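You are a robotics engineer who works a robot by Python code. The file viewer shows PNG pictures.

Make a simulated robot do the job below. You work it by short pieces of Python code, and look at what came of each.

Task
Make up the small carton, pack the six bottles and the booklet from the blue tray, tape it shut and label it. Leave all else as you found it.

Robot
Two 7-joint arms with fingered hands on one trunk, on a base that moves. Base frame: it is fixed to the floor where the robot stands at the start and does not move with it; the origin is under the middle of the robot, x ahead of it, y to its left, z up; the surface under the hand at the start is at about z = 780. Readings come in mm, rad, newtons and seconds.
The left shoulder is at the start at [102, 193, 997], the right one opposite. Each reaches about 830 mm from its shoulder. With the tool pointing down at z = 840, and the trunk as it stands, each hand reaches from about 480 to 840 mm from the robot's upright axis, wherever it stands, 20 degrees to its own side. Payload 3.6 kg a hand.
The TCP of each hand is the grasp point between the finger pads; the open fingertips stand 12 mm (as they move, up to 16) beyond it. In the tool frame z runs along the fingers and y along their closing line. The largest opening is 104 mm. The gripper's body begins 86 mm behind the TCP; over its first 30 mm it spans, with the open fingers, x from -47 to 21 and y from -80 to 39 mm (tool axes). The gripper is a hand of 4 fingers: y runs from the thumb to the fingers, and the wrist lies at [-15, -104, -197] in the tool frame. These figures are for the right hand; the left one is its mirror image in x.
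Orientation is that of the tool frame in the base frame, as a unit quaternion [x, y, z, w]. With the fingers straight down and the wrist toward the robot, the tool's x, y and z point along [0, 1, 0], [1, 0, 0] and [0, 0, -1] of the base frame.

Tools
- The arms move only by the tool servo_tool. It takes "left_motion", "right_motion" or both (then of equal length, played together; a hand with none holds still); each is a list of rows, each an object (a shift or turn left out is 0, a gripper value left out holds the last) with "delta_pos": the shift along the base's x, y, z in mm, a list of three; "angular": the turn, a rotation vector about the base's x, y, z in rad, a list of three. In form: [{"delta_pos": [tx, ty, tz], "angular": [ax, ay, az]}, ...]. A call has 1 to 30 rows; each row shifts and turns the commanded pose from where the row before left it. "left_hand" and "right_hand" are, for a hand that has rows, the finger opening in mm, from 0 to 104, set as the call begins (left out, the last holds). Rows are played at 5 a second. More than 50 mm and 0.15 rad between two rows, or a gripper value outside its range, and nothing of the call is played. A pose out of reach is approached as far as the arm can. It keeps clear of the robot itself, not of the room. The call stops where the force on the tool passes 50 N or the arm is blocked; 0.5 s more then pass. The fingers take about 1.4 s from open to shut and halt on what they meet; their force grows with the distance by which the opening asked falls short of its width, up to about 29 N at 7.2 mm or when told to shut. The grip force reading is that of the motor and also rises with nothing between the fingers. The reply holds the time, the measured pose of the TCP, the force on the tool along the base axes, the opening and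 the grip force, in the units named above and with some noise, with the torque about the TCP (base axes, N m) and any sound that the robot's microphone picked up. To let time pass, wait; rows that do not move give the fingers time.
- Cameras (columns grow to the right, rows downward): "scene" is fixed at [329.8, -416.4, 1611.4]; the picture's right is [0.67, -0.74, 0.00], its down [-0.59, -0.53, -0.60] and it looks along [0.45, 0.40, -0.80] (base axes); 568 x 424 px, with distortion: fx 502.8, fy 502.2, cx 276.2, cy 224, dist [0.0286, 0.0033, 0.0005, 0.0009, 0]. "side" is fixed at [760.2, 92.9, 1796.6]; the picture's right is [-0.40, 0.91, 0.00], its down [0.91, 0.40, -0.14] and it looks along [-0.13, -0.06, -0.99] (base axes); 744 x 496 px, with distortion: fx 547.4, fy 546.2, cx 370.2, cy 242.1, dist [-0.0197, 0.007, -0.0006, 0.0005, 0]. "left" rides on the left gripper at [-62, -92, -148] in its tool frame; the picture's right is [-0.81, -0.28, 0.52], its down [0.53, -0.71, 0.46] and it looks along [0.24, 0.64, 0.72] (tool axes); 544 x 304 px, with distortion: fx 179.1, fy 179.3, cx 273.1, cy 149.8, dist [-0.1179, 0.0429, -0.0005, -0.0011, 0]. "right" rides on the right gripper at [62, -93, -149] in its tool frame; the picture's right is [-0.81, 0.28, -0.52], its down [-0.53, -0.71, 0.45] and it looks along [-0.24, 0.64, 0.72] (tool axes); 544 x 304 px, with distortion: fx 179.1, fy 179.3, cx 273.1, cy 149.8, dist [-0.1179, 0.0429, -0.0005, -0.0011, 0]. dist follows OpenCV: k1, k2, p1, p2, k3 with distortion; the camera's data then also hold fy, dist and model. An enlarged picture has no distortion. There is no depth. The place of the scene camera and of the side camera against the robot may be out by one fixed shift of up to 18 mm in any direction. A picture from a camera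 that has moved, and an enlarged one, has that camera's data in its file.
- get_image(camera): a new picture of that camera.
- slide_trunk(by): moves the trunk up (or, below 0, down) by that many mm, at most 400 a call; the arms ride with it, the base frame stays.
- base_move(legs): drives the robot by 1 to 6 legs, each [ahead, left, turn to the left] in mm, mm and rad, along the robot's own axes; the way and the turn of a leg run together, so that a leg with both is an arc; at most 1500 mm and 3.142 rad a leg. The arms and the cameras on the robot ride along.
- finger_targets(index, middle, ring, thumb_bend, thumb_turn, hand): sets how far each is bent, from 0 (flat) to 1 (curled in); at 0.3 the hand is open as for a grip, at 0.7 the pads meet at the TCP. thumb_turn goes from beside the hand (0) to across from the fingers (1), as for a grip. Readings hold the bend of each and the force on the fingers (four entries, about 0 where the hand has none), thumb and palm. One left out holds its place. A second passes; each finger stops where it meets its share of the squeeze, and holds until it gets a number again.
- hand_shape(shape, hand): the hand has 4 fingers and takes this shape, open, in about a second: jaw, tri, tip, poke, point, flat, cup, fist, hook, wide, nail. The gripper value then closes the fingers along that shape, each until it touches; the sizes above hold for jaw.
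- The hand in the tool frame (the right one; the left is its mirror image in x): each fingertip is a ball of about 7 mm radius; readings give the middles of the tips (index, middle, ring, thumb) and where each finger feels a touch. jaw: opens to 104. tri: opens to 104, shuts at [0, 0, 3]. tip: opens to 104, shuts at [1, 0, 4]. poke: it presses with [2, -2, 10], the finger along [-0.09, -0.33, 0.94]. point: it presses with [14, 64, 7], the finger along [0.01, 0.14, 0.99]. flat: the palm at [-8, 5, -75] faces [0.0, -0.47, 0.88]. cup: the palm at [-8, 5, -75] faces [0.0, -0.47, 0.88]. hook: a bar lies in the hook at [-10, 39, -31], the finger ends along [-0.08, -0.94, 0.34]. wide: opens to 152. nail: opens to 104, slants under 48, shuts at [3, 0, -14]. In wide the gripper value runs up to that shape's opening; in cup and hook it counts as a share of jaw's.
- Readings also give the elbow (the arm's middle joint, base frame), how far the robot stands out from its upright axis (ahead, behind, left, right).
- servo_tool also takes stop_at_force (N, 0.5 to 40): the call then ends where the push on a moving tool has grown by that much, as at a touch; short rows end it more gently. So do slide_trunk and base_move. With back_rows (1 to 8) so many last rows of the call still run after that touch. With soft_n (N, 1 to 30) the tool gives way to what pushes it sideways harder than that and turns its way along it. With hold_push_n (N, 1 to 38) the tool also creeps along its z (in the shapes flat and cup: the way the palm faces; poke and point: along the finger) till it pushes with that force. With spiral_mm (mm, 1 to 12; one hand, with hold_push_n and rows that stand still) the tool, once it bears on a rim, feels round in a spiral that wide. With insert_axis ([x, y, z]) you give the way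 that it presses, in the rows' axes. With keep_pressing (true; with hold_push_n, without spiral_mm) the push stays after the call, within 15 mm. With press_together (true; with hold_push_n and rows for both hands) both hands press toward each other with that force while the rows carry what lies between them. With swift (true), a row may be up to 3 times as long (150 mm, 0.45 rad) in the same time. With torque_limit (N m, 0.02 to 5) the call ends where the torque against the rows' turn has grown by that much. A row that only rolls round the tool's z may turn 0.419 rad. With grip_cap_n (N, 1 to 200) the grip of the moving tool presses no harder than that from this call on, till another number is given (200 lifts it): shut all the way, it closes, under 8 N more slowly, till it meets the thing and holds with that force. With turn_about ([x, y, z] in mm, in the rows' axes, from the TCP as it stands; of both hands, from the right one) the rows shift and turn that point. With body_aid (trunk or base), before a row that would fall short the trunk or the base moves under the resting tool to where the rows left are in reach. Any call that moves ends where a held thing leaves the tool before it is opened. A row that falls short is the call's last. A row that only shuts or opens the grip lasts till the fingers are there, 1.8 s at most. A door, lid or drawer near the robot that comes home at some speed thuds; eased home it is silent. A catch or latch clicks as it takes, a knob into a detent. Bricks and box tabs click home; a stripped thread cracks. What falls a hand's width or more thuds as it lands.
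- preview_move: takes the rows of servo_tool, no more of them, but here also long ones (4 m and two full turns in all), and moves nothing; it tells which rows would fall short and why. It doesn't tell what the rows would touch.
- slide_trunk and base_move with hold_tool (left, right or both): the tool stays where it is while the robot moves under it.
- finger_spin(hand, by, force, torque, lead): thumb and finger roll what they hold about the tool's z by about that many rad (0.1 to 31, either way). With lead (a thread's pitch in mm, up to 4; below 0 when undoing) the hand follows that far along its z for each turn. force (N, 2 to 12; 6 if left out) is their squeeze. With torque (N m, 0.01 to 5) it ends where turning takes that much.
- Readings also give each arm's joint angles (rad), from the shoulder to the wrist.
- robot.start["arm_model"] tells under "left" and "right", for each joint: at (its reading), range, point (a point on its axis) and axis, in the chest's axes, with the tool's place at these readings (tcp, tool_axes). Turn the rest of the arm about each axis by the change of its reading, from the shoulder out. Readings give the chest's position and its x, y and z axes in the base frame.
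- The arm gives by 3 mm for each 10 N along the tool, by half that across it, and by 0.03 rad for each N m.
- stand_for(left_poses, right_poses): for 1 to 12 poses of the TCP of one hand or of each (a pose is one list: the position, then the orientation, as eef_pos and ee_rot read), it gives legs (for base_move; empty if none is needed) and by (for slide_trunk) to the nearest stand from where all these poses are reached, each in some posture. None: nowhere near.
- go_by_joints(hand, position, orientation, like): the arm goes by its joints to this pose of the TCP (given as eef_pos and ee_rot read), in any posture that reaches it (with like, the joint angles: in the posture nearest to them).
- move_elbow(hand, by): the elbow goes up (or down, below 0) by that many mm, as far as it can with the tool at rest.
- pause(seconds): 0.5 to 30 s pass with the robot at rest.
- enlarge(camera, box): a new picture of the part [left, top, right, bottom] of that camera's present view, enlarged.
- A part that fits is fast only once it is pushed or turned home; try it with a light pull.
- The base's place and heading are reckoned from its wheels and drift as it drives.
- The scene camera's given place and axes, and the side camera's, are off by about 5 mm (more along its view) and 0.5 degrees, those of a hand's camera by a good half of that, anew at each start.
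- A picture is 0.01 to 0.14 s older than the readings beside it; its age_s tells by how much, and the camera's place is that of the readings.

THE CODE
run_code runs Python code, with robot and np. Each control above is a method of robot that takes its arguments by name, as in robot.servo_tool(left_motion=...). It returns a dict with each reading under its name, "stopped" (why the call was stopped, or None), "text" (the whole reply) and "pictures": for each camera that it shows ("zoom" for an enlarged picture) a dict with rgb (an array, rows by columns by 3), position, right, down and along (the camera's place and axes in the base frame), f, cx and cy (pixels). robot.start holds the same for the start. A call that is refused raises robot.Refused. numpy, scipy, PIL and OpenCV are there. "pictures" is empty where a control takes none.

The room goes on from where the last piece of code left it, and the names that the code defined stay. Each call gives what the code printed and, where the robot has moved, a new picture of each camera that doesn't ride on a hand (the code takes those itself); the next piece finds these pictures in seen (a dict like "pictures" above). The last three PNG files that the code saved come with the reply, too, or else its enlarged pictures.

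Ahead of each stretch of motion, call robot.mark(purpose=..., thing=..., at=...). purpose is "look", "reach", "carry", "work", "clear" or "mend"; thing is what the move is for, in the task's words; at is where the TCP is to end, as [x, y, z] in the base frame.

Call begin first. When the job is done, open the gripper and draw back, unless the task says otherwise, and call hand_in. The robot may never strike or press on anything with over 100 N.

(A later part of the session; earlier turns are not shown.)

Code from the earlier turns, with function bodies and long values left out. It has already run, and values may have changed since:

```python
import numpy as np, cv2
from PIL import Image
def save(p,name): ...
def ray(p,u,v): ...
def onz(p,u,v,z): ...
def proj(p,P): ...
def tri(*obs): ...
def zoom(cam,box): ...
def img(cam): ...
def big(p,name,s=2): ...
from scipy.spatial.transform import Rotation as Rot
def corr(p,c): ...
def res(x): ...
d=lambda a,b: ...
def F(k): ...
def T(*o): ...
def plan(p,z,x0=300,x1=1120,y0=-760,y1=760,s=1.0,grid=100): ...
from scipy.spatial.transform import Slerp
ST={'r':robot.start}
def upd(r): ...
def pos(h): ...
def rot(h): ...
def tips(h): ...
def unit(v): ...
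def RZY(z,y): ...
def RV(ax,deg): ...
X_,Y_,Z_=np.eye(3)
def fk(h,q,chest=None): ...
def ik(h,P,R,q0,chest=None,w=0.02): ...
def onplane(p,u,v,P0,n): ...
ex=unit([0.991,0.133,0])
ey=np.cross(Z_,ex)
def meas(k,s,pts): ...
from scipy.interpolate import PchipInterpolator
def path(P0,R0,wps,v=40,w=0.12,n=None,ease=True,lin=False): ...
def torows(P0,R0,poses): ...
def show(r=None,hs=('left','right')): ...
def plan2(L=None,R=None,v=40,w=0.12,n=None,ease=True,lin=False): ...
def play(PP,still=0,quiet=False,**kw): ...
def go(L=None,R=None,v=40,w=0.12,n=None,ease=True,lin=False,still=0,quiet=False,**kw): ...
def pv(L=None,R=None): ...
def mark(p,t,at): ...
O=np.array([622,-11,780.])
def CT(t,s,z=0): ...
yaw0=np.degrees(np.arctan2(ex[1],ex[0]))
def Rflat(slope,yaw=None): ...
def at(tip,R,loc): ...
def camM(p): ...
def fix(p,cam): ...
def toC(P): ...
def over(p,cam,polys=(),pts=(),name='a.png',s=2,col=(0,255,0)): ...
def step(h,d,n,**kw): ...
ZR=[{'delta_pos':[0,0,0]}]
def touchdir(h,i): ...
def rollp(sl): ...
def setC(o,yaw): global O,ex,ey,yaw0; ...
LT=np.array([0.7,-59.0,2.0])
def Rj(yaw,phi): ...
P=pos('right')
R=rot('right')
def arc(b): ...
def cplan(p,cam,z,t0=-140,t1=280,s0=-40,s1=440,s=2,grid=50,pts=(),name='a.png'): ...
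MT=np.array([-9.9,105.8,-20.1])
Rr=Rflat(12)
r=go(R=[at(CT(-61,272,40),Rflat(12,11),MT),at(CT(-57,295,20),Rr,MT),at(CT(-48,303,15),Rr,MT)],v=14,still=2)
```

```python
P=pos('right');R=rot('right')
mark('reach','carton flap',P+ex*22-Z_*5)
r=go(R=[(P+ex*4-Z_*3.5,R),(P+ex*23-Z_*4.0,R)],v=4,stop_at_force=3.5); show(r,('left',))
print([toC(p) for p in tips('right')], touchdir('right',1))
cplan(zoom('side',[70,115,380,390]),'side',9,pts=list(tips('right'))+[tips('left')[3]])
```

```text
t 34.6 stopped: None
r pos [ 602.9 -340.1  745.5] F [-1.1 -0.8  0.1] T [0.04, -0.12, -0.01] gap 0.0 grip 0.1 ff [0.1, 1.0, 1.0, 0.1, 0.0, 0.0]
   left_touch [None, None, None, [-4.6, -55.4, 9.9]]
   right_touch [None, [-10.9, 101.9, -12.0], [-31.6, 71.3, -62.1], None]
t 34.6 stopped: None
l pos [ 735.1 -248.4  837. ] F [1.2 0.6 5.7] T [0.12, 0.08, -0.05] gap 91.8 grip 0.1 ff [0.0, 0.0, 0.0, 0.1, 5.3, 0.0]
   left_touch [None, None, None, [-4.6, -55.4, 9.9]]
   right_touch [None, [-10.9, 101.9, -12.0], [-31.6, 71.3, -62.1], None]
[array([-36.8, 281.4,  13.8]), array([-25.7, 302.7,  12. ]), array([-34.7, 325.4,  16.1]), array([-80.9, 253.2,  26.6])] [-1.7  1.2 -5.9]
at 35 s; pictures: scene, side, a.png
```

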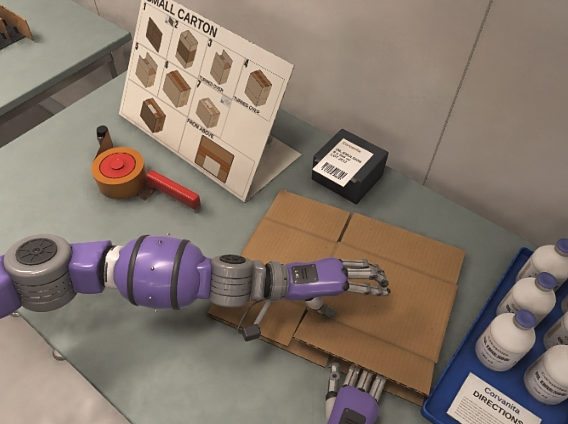

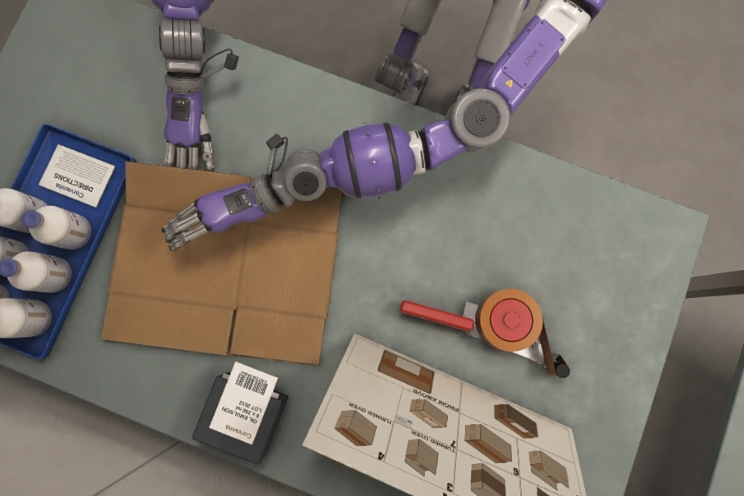

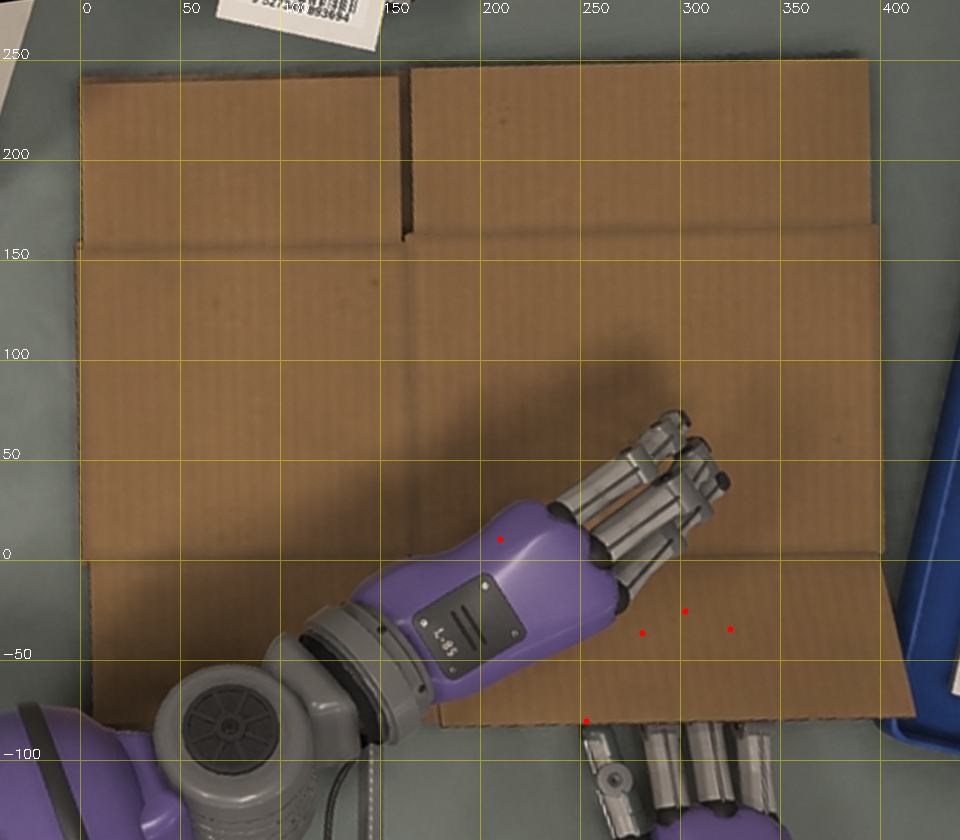

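```python
P=pos('right');R=rot('right');PLn=pos('left')
mark('work','carton',P-Z_*10)
r=go(L=[(PLn+[-25,45,62],rot('left'))],R=[(P-Z_*11,R)],v=20,still=2)
print([toC(p) for p in tips('right')], [touchdir('right',i) for i in range(4)],ST['r']['right_fingertips'])
print(pos('left')-(PLn+[-25,45,62]))
big(img('right'),'b.png',1.8)
```

```text
t 37.3 stopped: None
l pos [ 709.8 -202.6  896.3] F [-0.3  0.6  0. ] T [0.03, 0.01, -0.01] gap 97.9 grip 0.0 ff [0.0, 0.1, 0.0, 0.1, 0.0, 0.1]
r pos [ 604.4 -340.9  736.9] F [-1.   0.2  4.1] T [0.07, -0.35, -0.01] gap 95.9 grip 0.1 ff [0.2, 4.7, 0.9, 0.1, 0.0, 0.0]
   left_mean force [-0.27, -0.18, 0.2]
   right_mean force [-1.31, 0.1, 2.84]
   right_touch [None, [-11.3, 106.7, -15.7], [-33.1, 95.7, -18.4], None]
[array([-35. , 282.5,   9.3]), array([-24.7, 305.6,   8.4]), array([-33.9, 327. ,   9. ]), array([-80.1, 254.3,  18.2])] [None, array([ 1.7, -0.1, -5.3]), array([-0.2,  0.3, -6.4]), None] [[11.7, 97.2, -25.2], [-11.4, 106.6, -21.3], [-32.8, 97.8, -24.5], [40.2, 56.9, -47.0]]
[-0.3  0.8 -2.7]
at 38 s; pictures: scene, side, b.png
```

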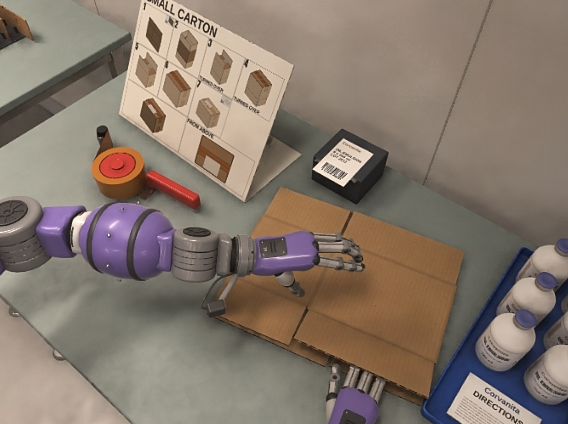

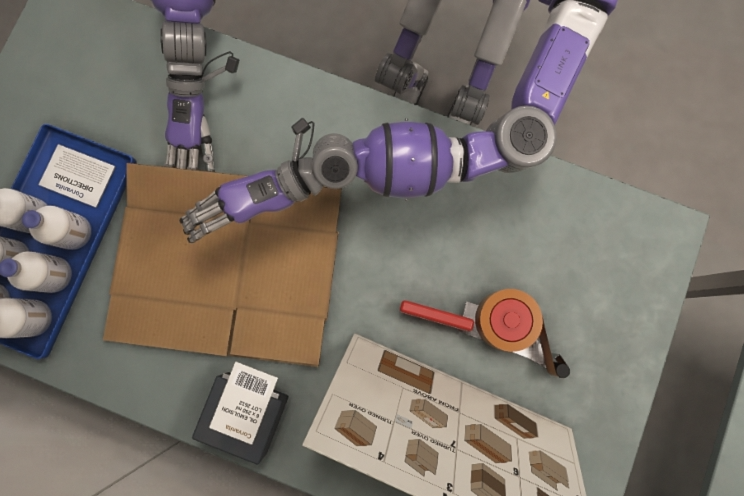

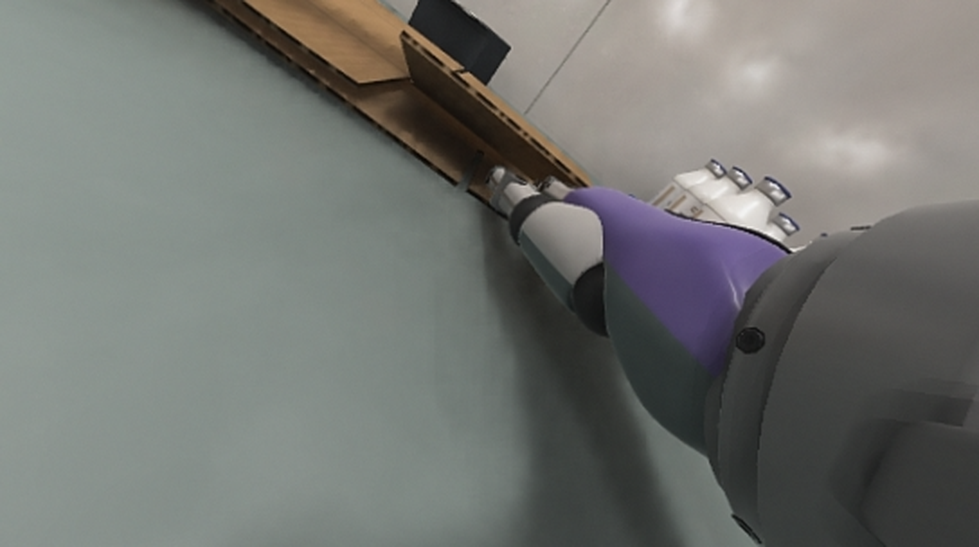

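```python
MT=np.array(ST['r']['right_fingertips'][1],float); p0=tips('right')[1]; R=rot('right'); print(p0)
R2=RV(Z_,-8)*RV(ey,5)*R
tg=at([590,-298,p0[2]],R2,MT)
mark('carry','carton',tg[0])
r=go(R=[at(p0+[-50,8,0],RV(Z_,-2)*RV(ey,3)*R,MT),tg],v=13,still=1,hold_push_n=11,keep_pressing=True)
print(tips('right'), [touchdir('right',i) for i in range(4)])
setC((560,-5),7.6)
cplan(zoom('side',[70,60,400,360]),'side',9,pts=list(tips('right')))
```

```text
[ 699.5 -325.2  788.4]
t 40.6 stopped: None
r pos [ 490.4 -300.7  744.4] F [ 3.4 -1.5  8.8] T [0.07, -0.69, -0.2] gap 0.1 grip 0.0 ff [1.2, 8.1, 0.1, 0.0, 0.0, 0.1]
   right_touch [[11.3, 94.7, -18.3], [-11.0, 106.5, -15.9], None, None]
[[ 575.6 -276.6  788.9]
 [ 590.8 -297.9  788.6]
 [ 583.9 -320.6  789.4]
 [ 529.4 -254.6  802.8]] [array([ 0.4,  1. , -5.5]), array([ 0.4,  0.1, -4.8]), None, None]
at 41 s; pictures: scene, side, a.png
```

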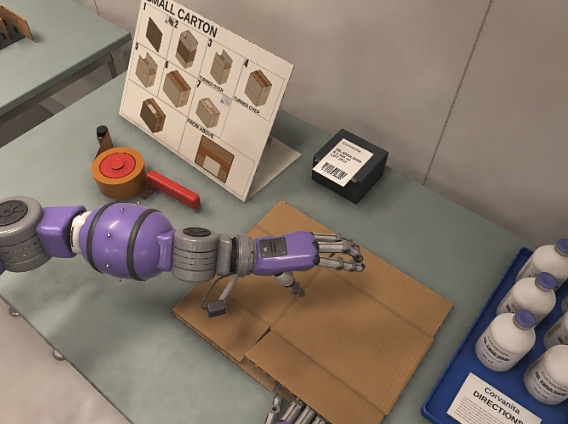

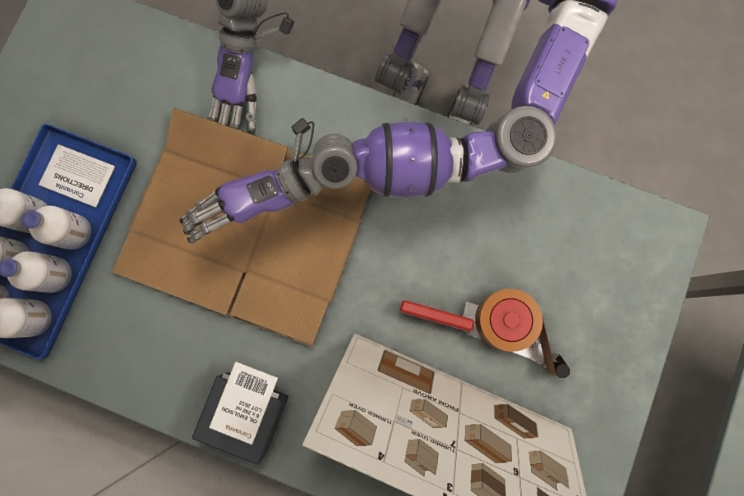

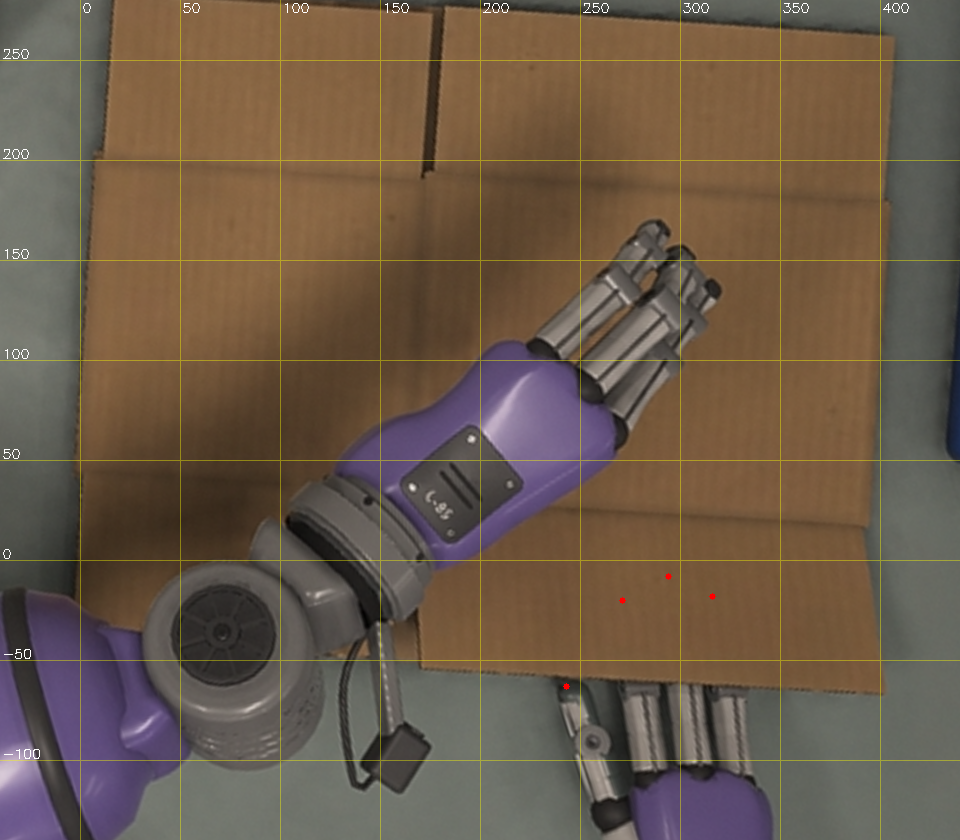

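```python
setC(CT(42,-2),4.0); print(O)
Rl=Rj(yaw0-90,15)
W=[at(CT(30,60,85),Rj(-65,28),LT),at(CT(14,-20,45),Rl,LT),at(CT(14,-22,20),Rl,LT)]
q=np.array(ST['r']['left_joint angles'])
def Lp(th,rad=222,off=10,t=14,sh=0):
    a=np.radians(th); return CT(t,236-rad*np.cos(a)-off*np.sin(a)-sh,3+rad*np.sin(a)-off*np.cos(a))
for w_ in W+[at(CT(14,-4,7),Rj(yaw0-90,55),LT)]+[at(Lp(th),Rj(yaw0-90,50),LT) for th in(20,60,90,120)]:
    q,e,a,pts=ik('left',*w_,q); print(np.round(q,2).tolist(),round(e,1),pts[3],pts[5])
mark('reach','carton',W[-1][0])
r=go(L=W,left_hand=104); show(r,('right',)); print(toC(tips('left')[3]))
zl=zoom('left',[230,130,460,304]); over(zl,'left',[[CT(-80,0,0),CT(240,0,0)]],[],'a.png',2)
big(img('right'),'b.png',1.8)
```

```text
[601.4   2.5 780. ]
[1.97, 0.32, -1.03, 1.36, 1.5, -0.83, -0.31] 0.0 [399.7 267.4 926.8] [ 591.8   71.8 1019.6]
[1.95, 0.36, -0.99, 1.23, 1.76, -1.24, -0.79] 0.0 [395.3 280.1 922.8] [ 621.5  119.6 1005.7]
[1.9, 0.37, -0.99, 1.23, 1.75, -1.22, -0.82] 0.0 [391.2 282.1 909.8] [621.4 121.6 980.7]
[1.5, 0.32, -0.52, 1.19, 2.1, -1.17, -1.29] 0.0 [342.8 276.1 810.3] [616.1 197.2 864.1]
[1.64, 0.29, -0.58, 1.26, 1.98, -1.11, -1.06] 0.0 [367.8 267.4 843.9] [618.6 161.9 942.8]
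[1.95, 0.09, -0.65, 1.11, 1.89, -1.03, -0.85] 0.0 [408.6 203.7 925.6] [ 625.    69.8 1063.5]
[2.18, -0.21, -0.72, 0.64, 1.96, -0.95, -1.0] 0.0 [404.8 108.6 998.4] [ 632.6  -39.6 1098.3]
[2.34, -0.4, -1.42, 0.4, 2.86, -0.56, -1.34] 14.9 [ 376.9   43.8 1026.2] [ 595.4 -142.7 1061.6]
t 43.8 stopped: None
l pos [615.5 -29.3 817.9] F [-0.3  0.4 -0.7] T [0.03, 0.0, -0.01] gap 97.9 grip 0.0 ff [0.0, 0.0, 0.0, 0.0, 0.0, 0.0]
   right_touch [[11.5, 93.6, -18.4], [-11.0, 105.2, -16.2], [-32.6, 95.2, -18.2], None]
t 43.8 stopped: None
r pos [ 491.5 -301.7  743. ] F [ 2.7 -1.6 11.4] T [0.12, -1.05, -0.16] gap 0.1 grip 0.0 ff [1.4, 12.8, 0.3, 0.0, 0.0, 0.0]
   right_touch [[11.5, 93.6, -18.4], [-11.0, 105.2, -16.2], [-32.6, 95.2, -18.2], None]
[ 12.7 -23.7  20.7]
at 45 s; pictures: scene, side, a.png, b.png
```

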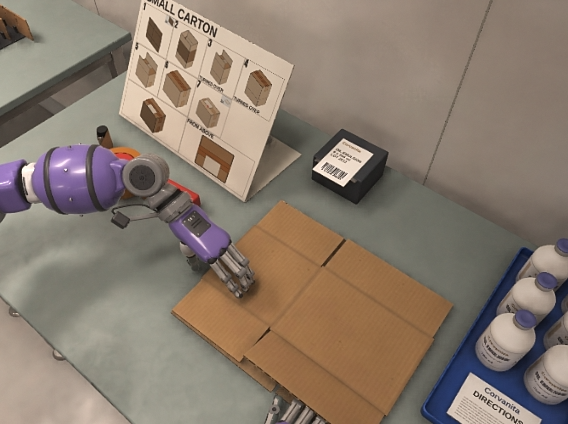

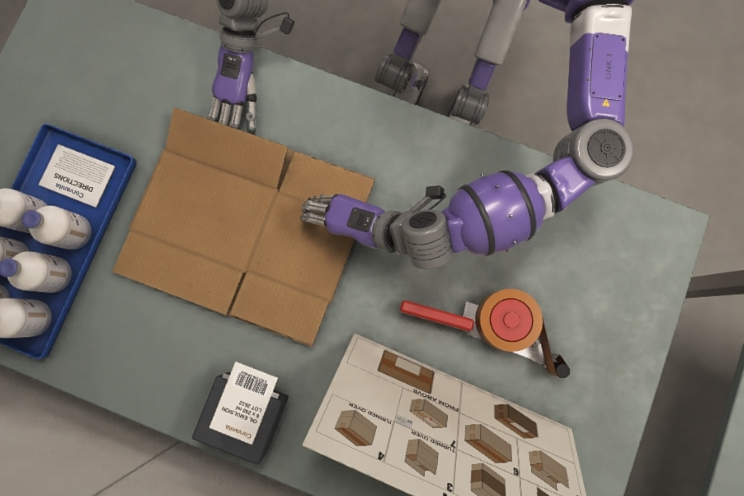

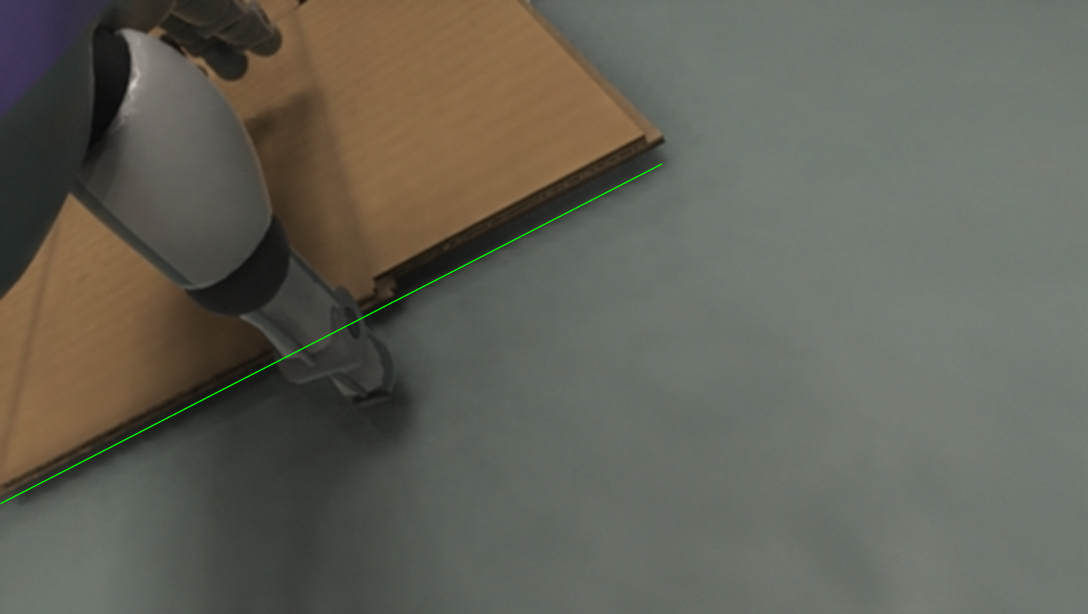

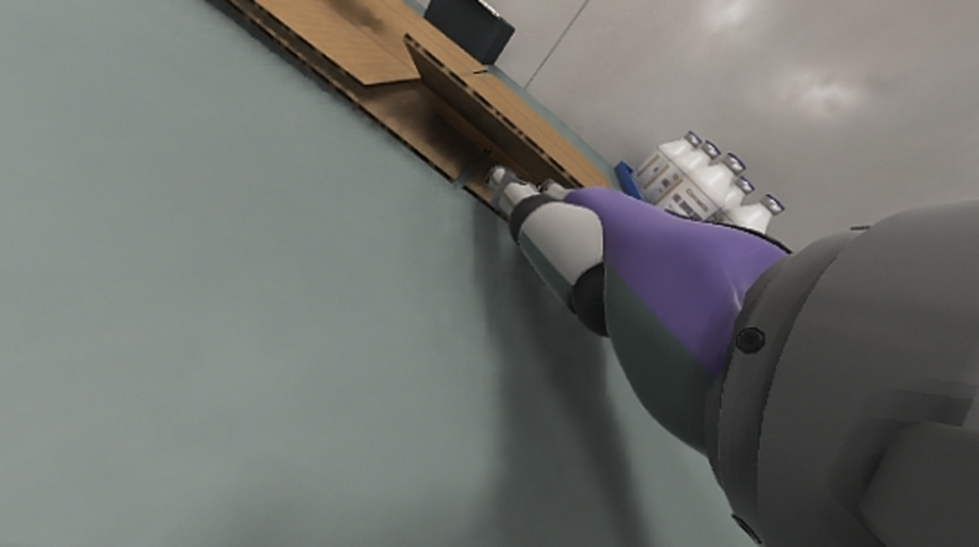

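```python
zd=zoom('side',[300,130,424,213]); big(zd,'a.png',1.2)
zl2=zoom('left',[280,150,390,215]); big(zl2,'b.png',1.6)
zs=zoom('scene',[160,270,255,341]); big(zs,'c.png',1.4)
```

```text
at 48 s; pictures: a.png, b.png, c.png
```

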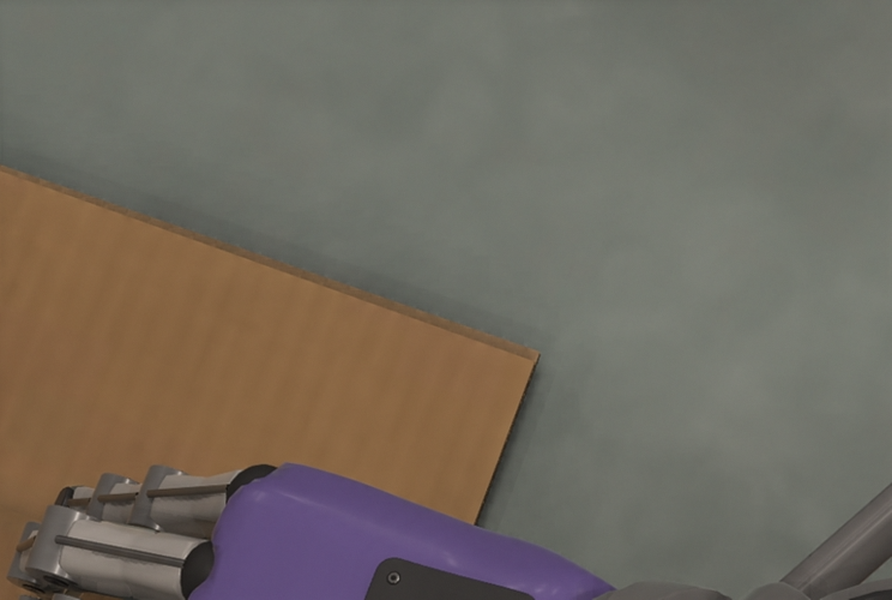

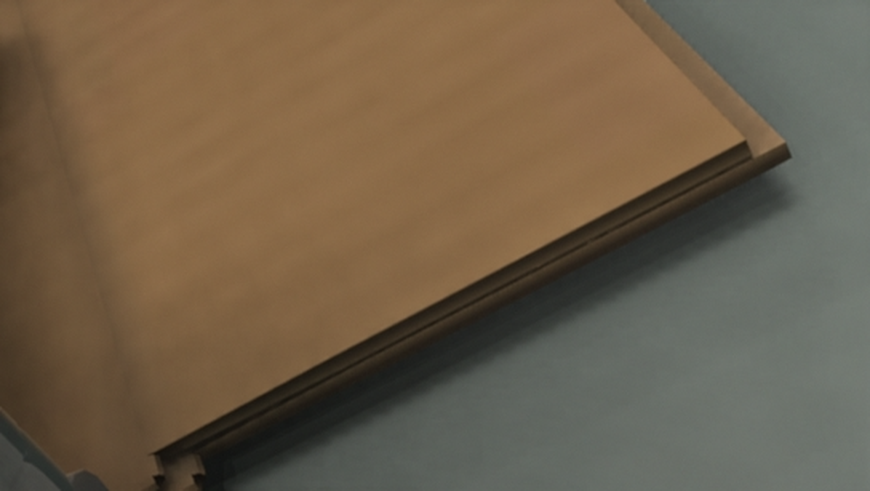

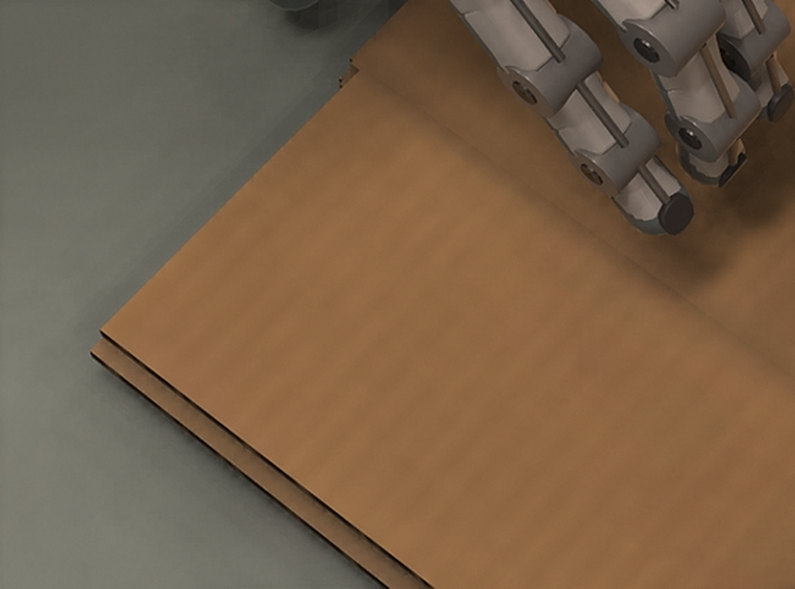

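```python
d_=fix(zd,'side');l_=fix(zl2,'left');s_=fix(zs,'scene')
for o in [((d_,539/1.2,352/1.2),(l_,786/1.6,143/1.6),(s_,90/1.4,353/1.4)),((d_,535/1.2,361/1.2),(l_,745/1.6,140/1.6),(s_,100/1.4,331/1.4))]:
    X,e=tri(*o); print(toC(X),e, toC(tri(*o[1:])[0]))
X,e=tri((l_,152/1.6,454/1.6),(s_,357/1.4,70/1.4)); print(toC(X),e)
LT=np.array(ST['r']['left_fingertips'][3],float); print(LT)
mark('reach','carton',at(CT(12,-8,9),rot('left'),LT)[0])
r=step('left',-ey*8+[0,0,-15],7,stop_at_force=2); print(toC(tips('left')[3]),touchdir('left',3),[toC(p) for p in tips('left')])
```

```text
[-82.6   1.3   9.3] [0.7, 0.5, 0.4] [-82.7   0.8   9.4]
[-78.7   1.2  13.6] [0.5, 0.4, 0.3] [-78.8   0.9  13.6]
[ 3.9  0.5 13.9] [0.6, 0.6]
[  0.8 -59.    2.1]
t 49.7 stopped: None
l pos [616.9 -38.1 804.3] F [-0.5  0.3  1.2] T [0.11, -0.01, -0.01] gap 97.9 grip 0.1 ff [0.1, 0.0, 0.0, 0.0, 1.5, 0.0]
r pos [ 491.6 -301.7  743.2] F [ 3.5 -1.7 10.9] T [0.14, -1.06, -0.14] gap 0.1 grip 0.1 ff [0.2, 13.9, 0.0, 0.1, 0.1, 0.0]
   left_touch [None, None, None, [-3.3, -66.1, 6.4]]
   right_touch [None, [-11.5, 105.1, -15.8], None, None]
[ 13.3 -16.7   7.7] [-3.9 -4.  -6.4] [array([ 6.4, 98.6, 37.3]), array([ 23.6, 100.4,  35.5]), array([39.9, 99.7, 39.9]), array([ 13.3, -16.7,   7.7])]
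at 50 s; pictures: scene, side
```

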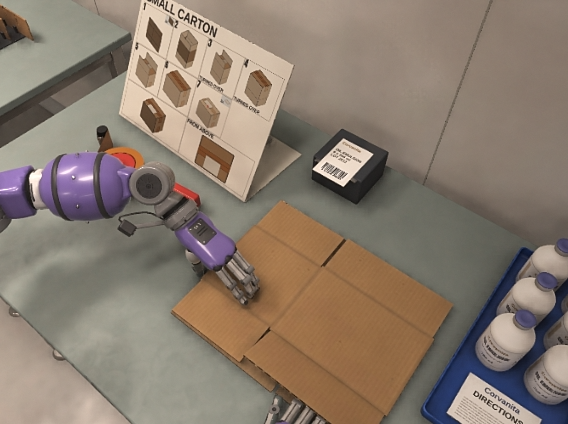

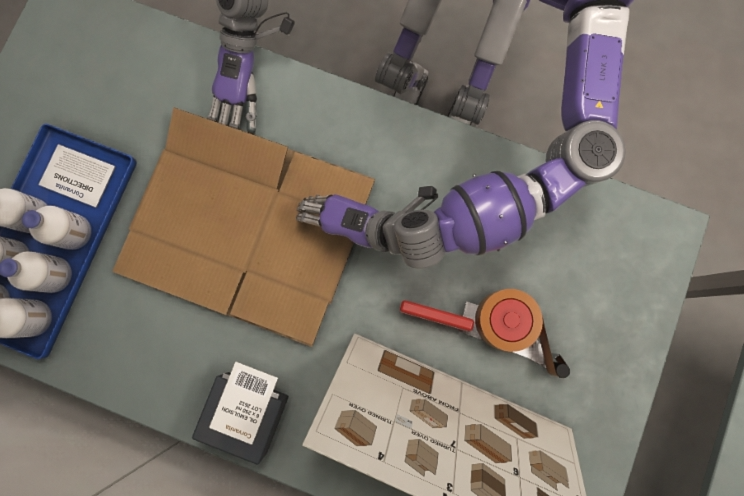

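```python
mark('work','carton',pos('right'))
r=upd(robot.servo_tool(right_motion=ZR*3,hold_push_n=21,keep_pressing=True)); show(r,('right',))
mark('work','carton',at(CT(12,5,14),Rj(yaw0-90,56),LT)[0])
W=[at(CT(12,-6.5,8),Rj(yaw0-90,15),LT),at(CT(12,-3.5,8.5),Rj(yaw0-90,30),LT),at(CT(12,0,10),Rj(yaw0-90,45),LT),at(CT(12,3,14),Rj(yaw0-90,56),LT)]
r=go(L=W,v=10,w=0.08); show(r,('right',)); print(toC(tips('left')[3]),touchdir('left',3),[toC(p) for p in tips('right')])
big(img('left'),'a.png',1.8); big(img('right'),'b.png',1.8)
```

```text
t 51.2 stopped: None
r pos [ 489.  -301.1  739.3] F [ 4.7 -0.4 14.7] T [0.08, -1.29, -0.13] gap 0.1 grip 0.1 ff [1.5, 14.7, 1.2, 0.1, 0.0, 0.1]
   left_mean force [0.15, 0.38, 1.55]
   left_touch [None, None, None, [-4.3, -66.2, 7.2]]
   right_mean force [3.93, -0.98, 13.98]
   right_touch [[11.9, 96.1, -20.3], [-11.6, 107.1, -18.2], [-32.5, 97.7, -20.4], None]
t 54.1 stopped: None
l pos [613.2 -32.3 843.8] F [-0.1  1.6 -0.7] T [0.03, 0.02, -0.04] gap 95.3 grip 0.1 ff [0.1, 0.0, 0.1, 0.0, 2.3, 0.1]
   left_touch [None, None, None, [-0.4, -50.1, -9.4]]
   right_touch [[12.3, 94.9, -19.6], [-10.7, 105.4, -14.8], [-33.3, 95.7, -19.4], None]
t 54.1 stopped: None
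r pos [ 489.4 -301.   739.2] F [ 6.4 -1.4 19.4] T [0.12, -1.68, -0.2] gap 95.8 grip 0.0 ff [2.4, 16.1, 2.1, 0.1, 0.0, 0.1]
   left_touch [None, None, None, [-0.4, -50.1, -9.4]]
   right_touch [[12.3, 94.9, -19.6], [-10.7, 105.4, -14.8], [-33.3, 95.7, -19.4], None]
[ 9.3  4.9 14.7] [-0.6 -4.9 12.6] [array([-47.7, 277.1,   8.3]), array([-34.5, 299.6,   7.5]), array([-44.1, 321.8,   7.8]), array([-93.2, 251.6,  19.3])]
at 55 s; pictures: scene, side, a.png, b.png
```

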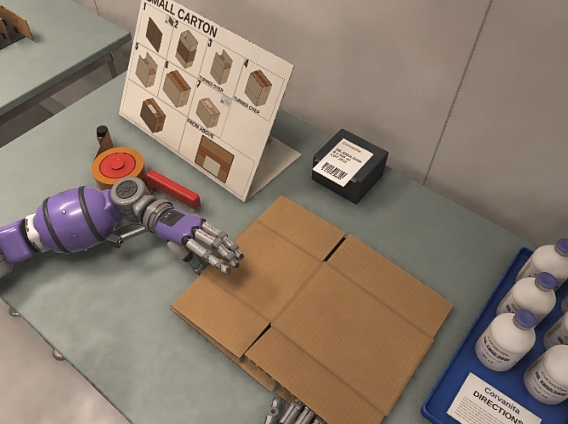

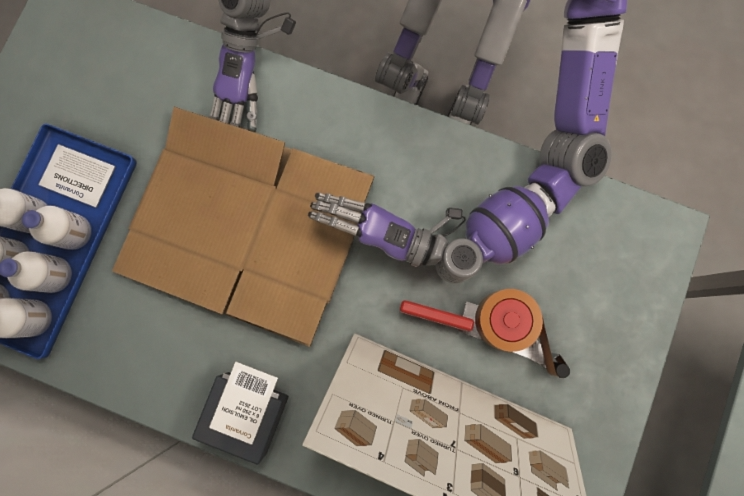

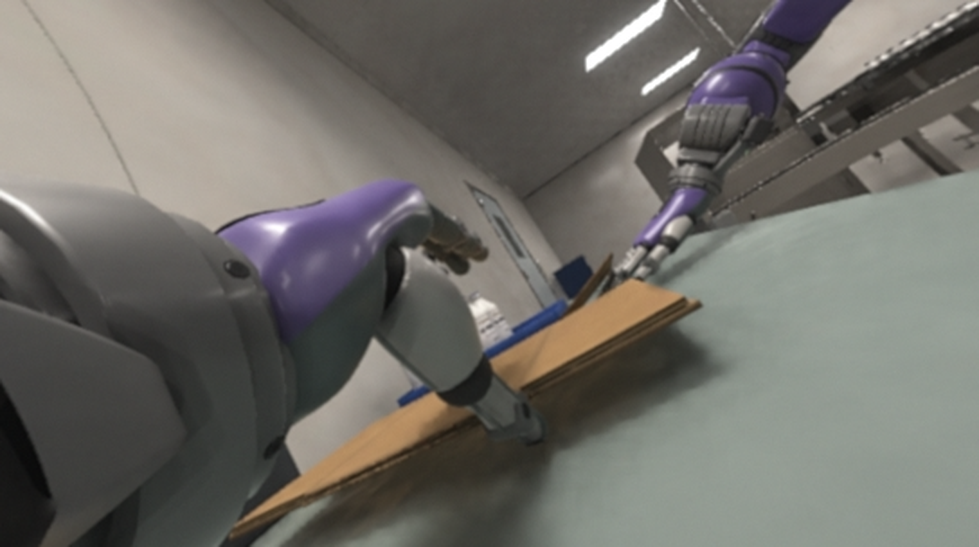

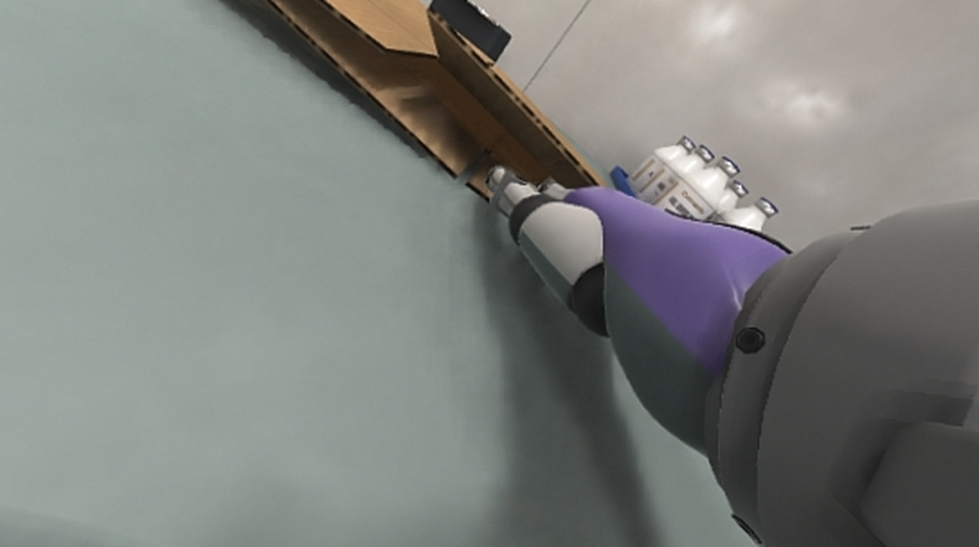

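```python
LT=np.array(ST['r']['left_fingertips'][3],float)
def Lq(th,rad,t=11):
    a=np.radians(th); return CT(t,236-rad*np.cos(a),2+rad*np.sin(a))
W=[at(Lq(th,rad),Rj(yw,ph),LT) for th,rad,yw,ph in[(12,229,-86,58),(24,226,-84,60),(38,224,-80,60),(53,222,-75,60)]]
mark('work','carton',W[-1][0])
r=go(L=W,v=16,w=0.08,still=2); show(r,('right',)); print(toC(tips('left')[3]),touchdir('left',3),[toC(p) for p in tips('right')])
big(img('left'),'a.png',1.8); big(img('right'),'b.png',1.8)
```

```text
t 58.9 stopped: None
l pos [ 626.8 -124.8 1008.6] F [-1.   2.  -0.5] T [0.07, 0.02, 0.01] gap 95.5 grip 0.0 ff [0.0, 0.0, 0.0, 0.1, 2.1, 0.1]
   left_mean force [-0.89, 2.17, -0.83]
   left_touch [None, None, None, [-0.6, -51.8, 4.2]]
   right_mean force [5.08, -2.23, 19.81]
   right_touch [[12.5, 95.6, -20.1], [-10.9, 106.1, -17.1], None, None]
t 58.9 stopped: None
r pos [ 489.2 -300.9  739. ] F [ 5.1 -0.8 20.5] T [0.18, -1.69, -0.18] gap 0.0 grip 0.0 ff [2.5, 17.4, 0.1, 0.0, 0.0, 0.1]
   left_mean force [-0.89, 2.17, -0.83]
   left_touch [None, None, None, [-0.6, -51.8, 4.2]]
   right_mean force [5.08, -2.23, 19.81]
   right_touch [[12.5, 95.6, -20.1], [-10.9, 106.1, -17.1], None, None]
[ 11.3 102.1 179.3] [0.5 4.8 2.4] [array([-47.7, 276.9,   7.7]), array([-34.5, 299.4,   6.9]), array([-42.1, 321.2,  11.8]), array([-93.2, 251.5,  18.9])]
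at 60 s; pictures: scene, side, a.png, b.png
```

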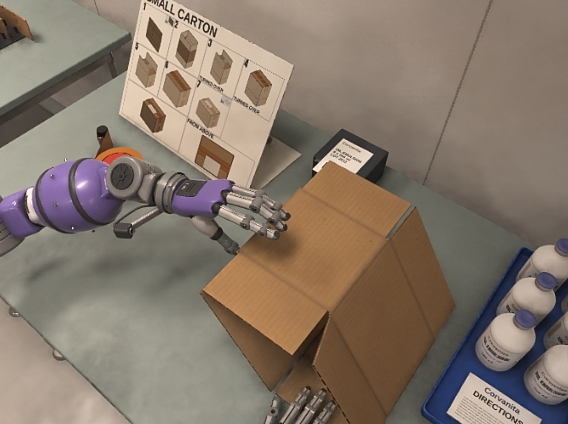

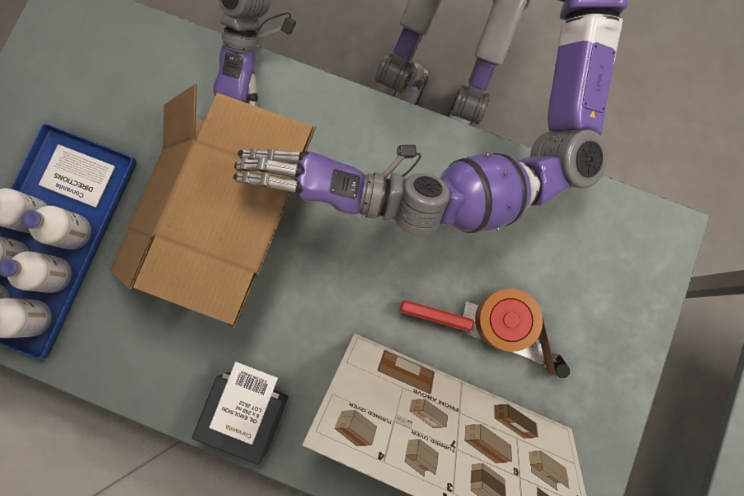

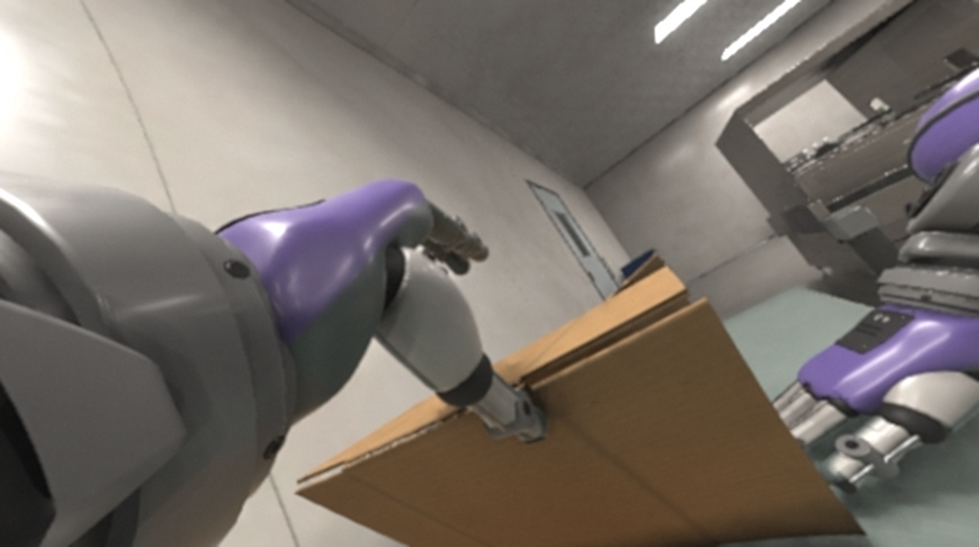

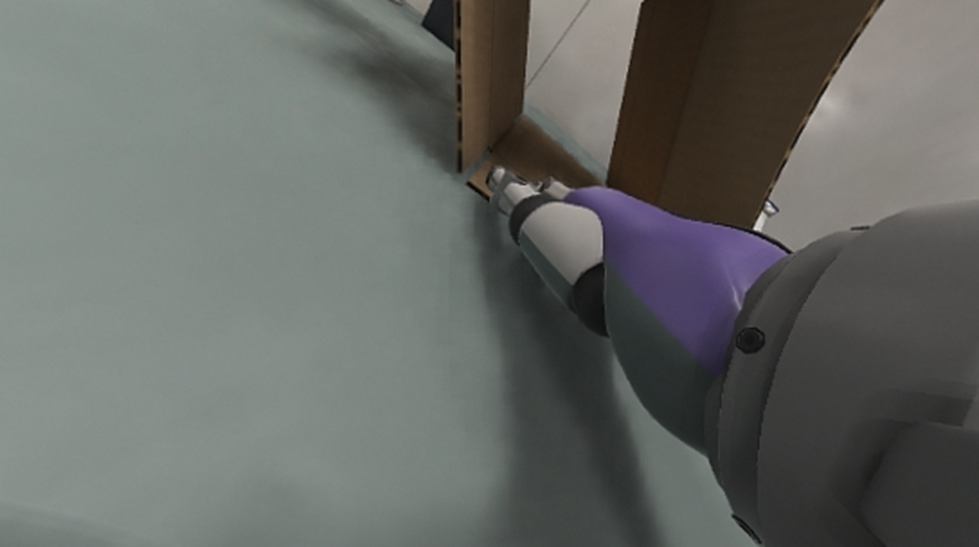

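```python
P=pos('right');R=rot('right')
seq=[(62,221,-73,60,12),(72,220,-70,60,45),(81,220,-68,60,90),(88,220,-66,60,125)]
WL=[at(Lq(th,rad)+ey*sh,Rj(yw,ph),LT) for th,rad,yw,ph,sh in seq]
WR=[(P+ey*sh+Z_*5,R) for th,rad,yw,ph,sh in seq]
PP={'left':[],'right':[]}
u=np.r_[0,1,2.3,3.8,5]; n=14; x=np.cumsum(np.r_[0.5,np.ones(n-2),0.5]); x=x/x[-1]*5
for h,W in(('left',WL),('right',WR)):
    fp=PchipInterpolator(u,np.array([pos(h)]+[w[0] for w in W])); fr=Slerp(u,Rot.concatenate([rot(h)]+[w[1] for w in W]))
    PP[h]=[(fp(a),fr(min(a,5))) for a in x]
mark('work','carton',WL[-1][0])
r=play(PP); O=O+ey*125
print(toC(tips('left')[3]),touchdir('left',3),[toC(p) for p in tips('right')])
cplan(zoom('side',[130,60,420,360]),'side',236,s0=100,s1=500)
big(img('right'),'b.png',1.8)
```

```text
t 63.3 stopped: None
l pos [ 630.9 -126.2 1054.1] F [0.  2.6 0.8] T [0.07, 0.0, -0.02] gap 95.0 grip 0.1 ff [0.0, 0.0, 0.0, 0.0, 1.8, 0.0]
r pos [ 479.1 -179.1  741.9] F [ 0.3 -9.6 15.9] T [0.45, -1.52, -0.86] gap 95.9 grip 0.1 ff [2.2, 15.7, 0.0, 0.0, 0.0, 0.0]
   left_touch [None, None, None, [-2.3, -52.7, 6.9]]
   right_touch [[14.7, 97.1, -22.5], [-8.9, 104.7, -15.1], None, None]
   right off by [-1.4 -2.9 -2.1] 1.9 deg
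[ 11.  230.1 224.7] [0.3 7.  0.3] [array([-48.6, 284.4,  11.6]), array([-37.7, 303. ,   6.9]), array([-44.5, 327.3,  14.4]), array([-93.4, 256.1,  22.1])]
at 65 s; pictures: scene, side, a.png, b.png
```

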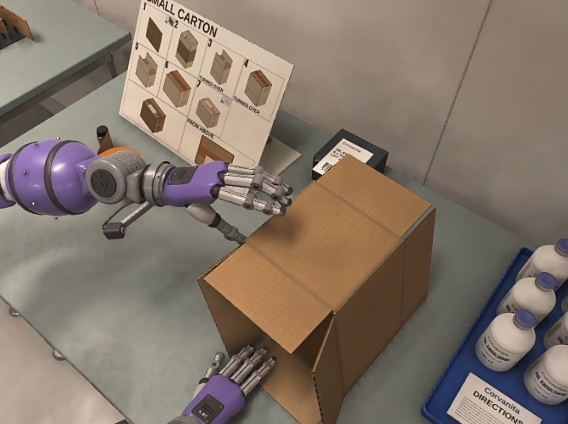

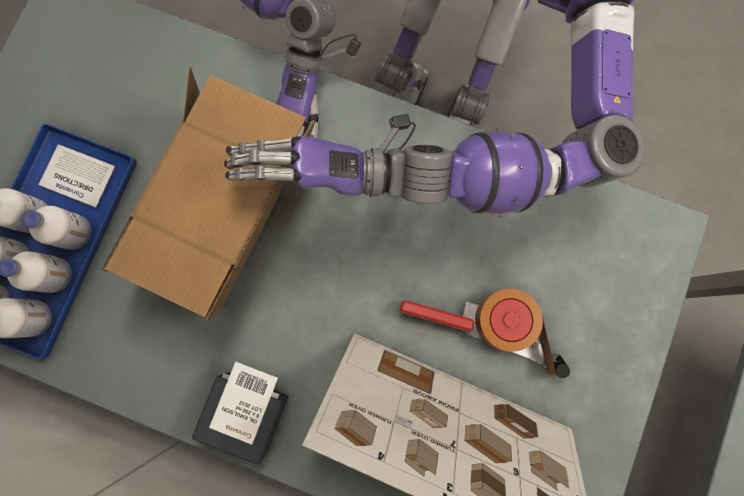

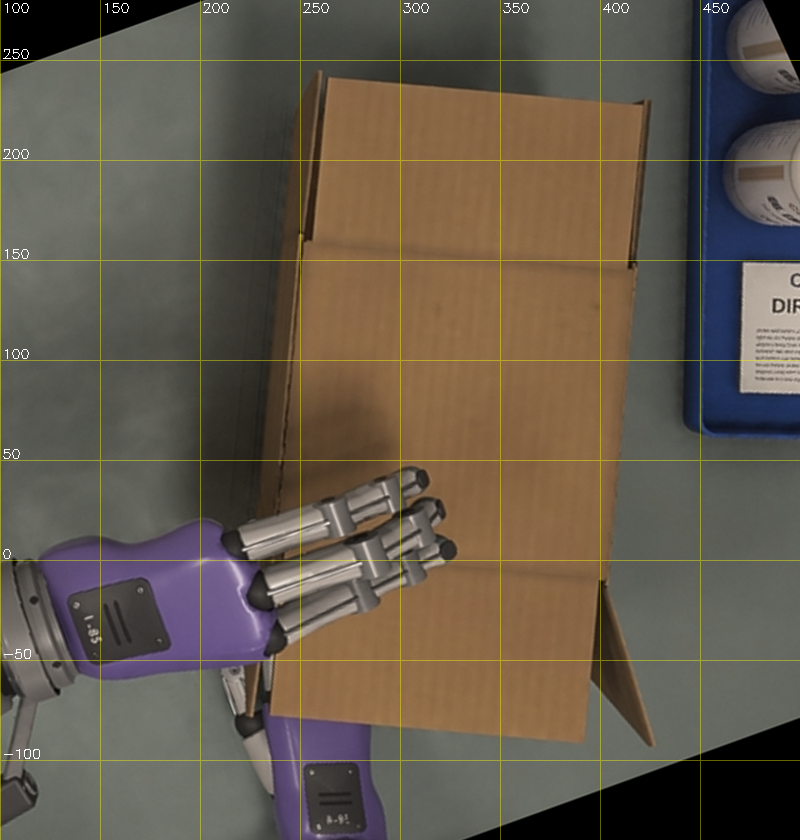

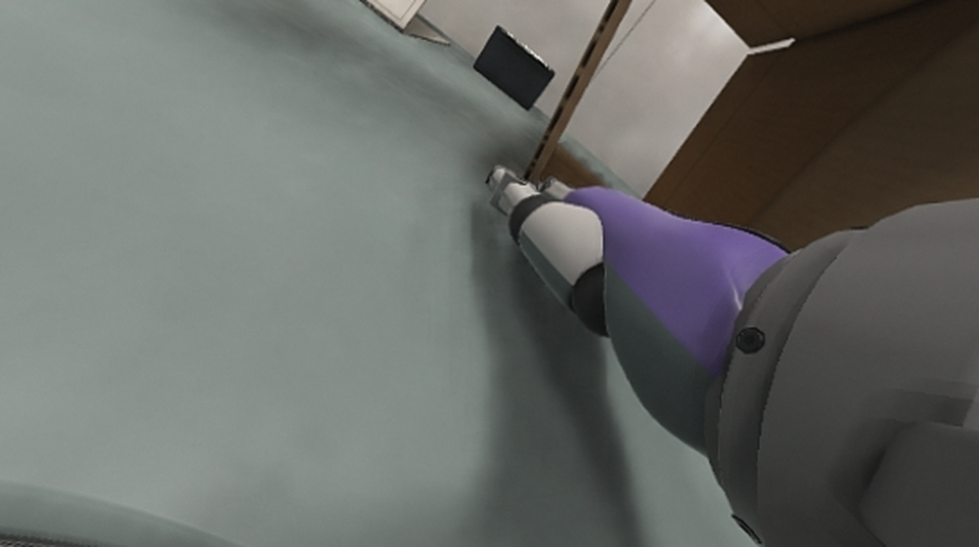

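```python
zs=zoom('scene',[180,140,470,424]); big(zs,'a.png',2)
zd=zoom('side',[90,55,340,330]); big(zd,'b.png',1.6)
```

```text
at 67 s; pictures: a.png, b.png
```

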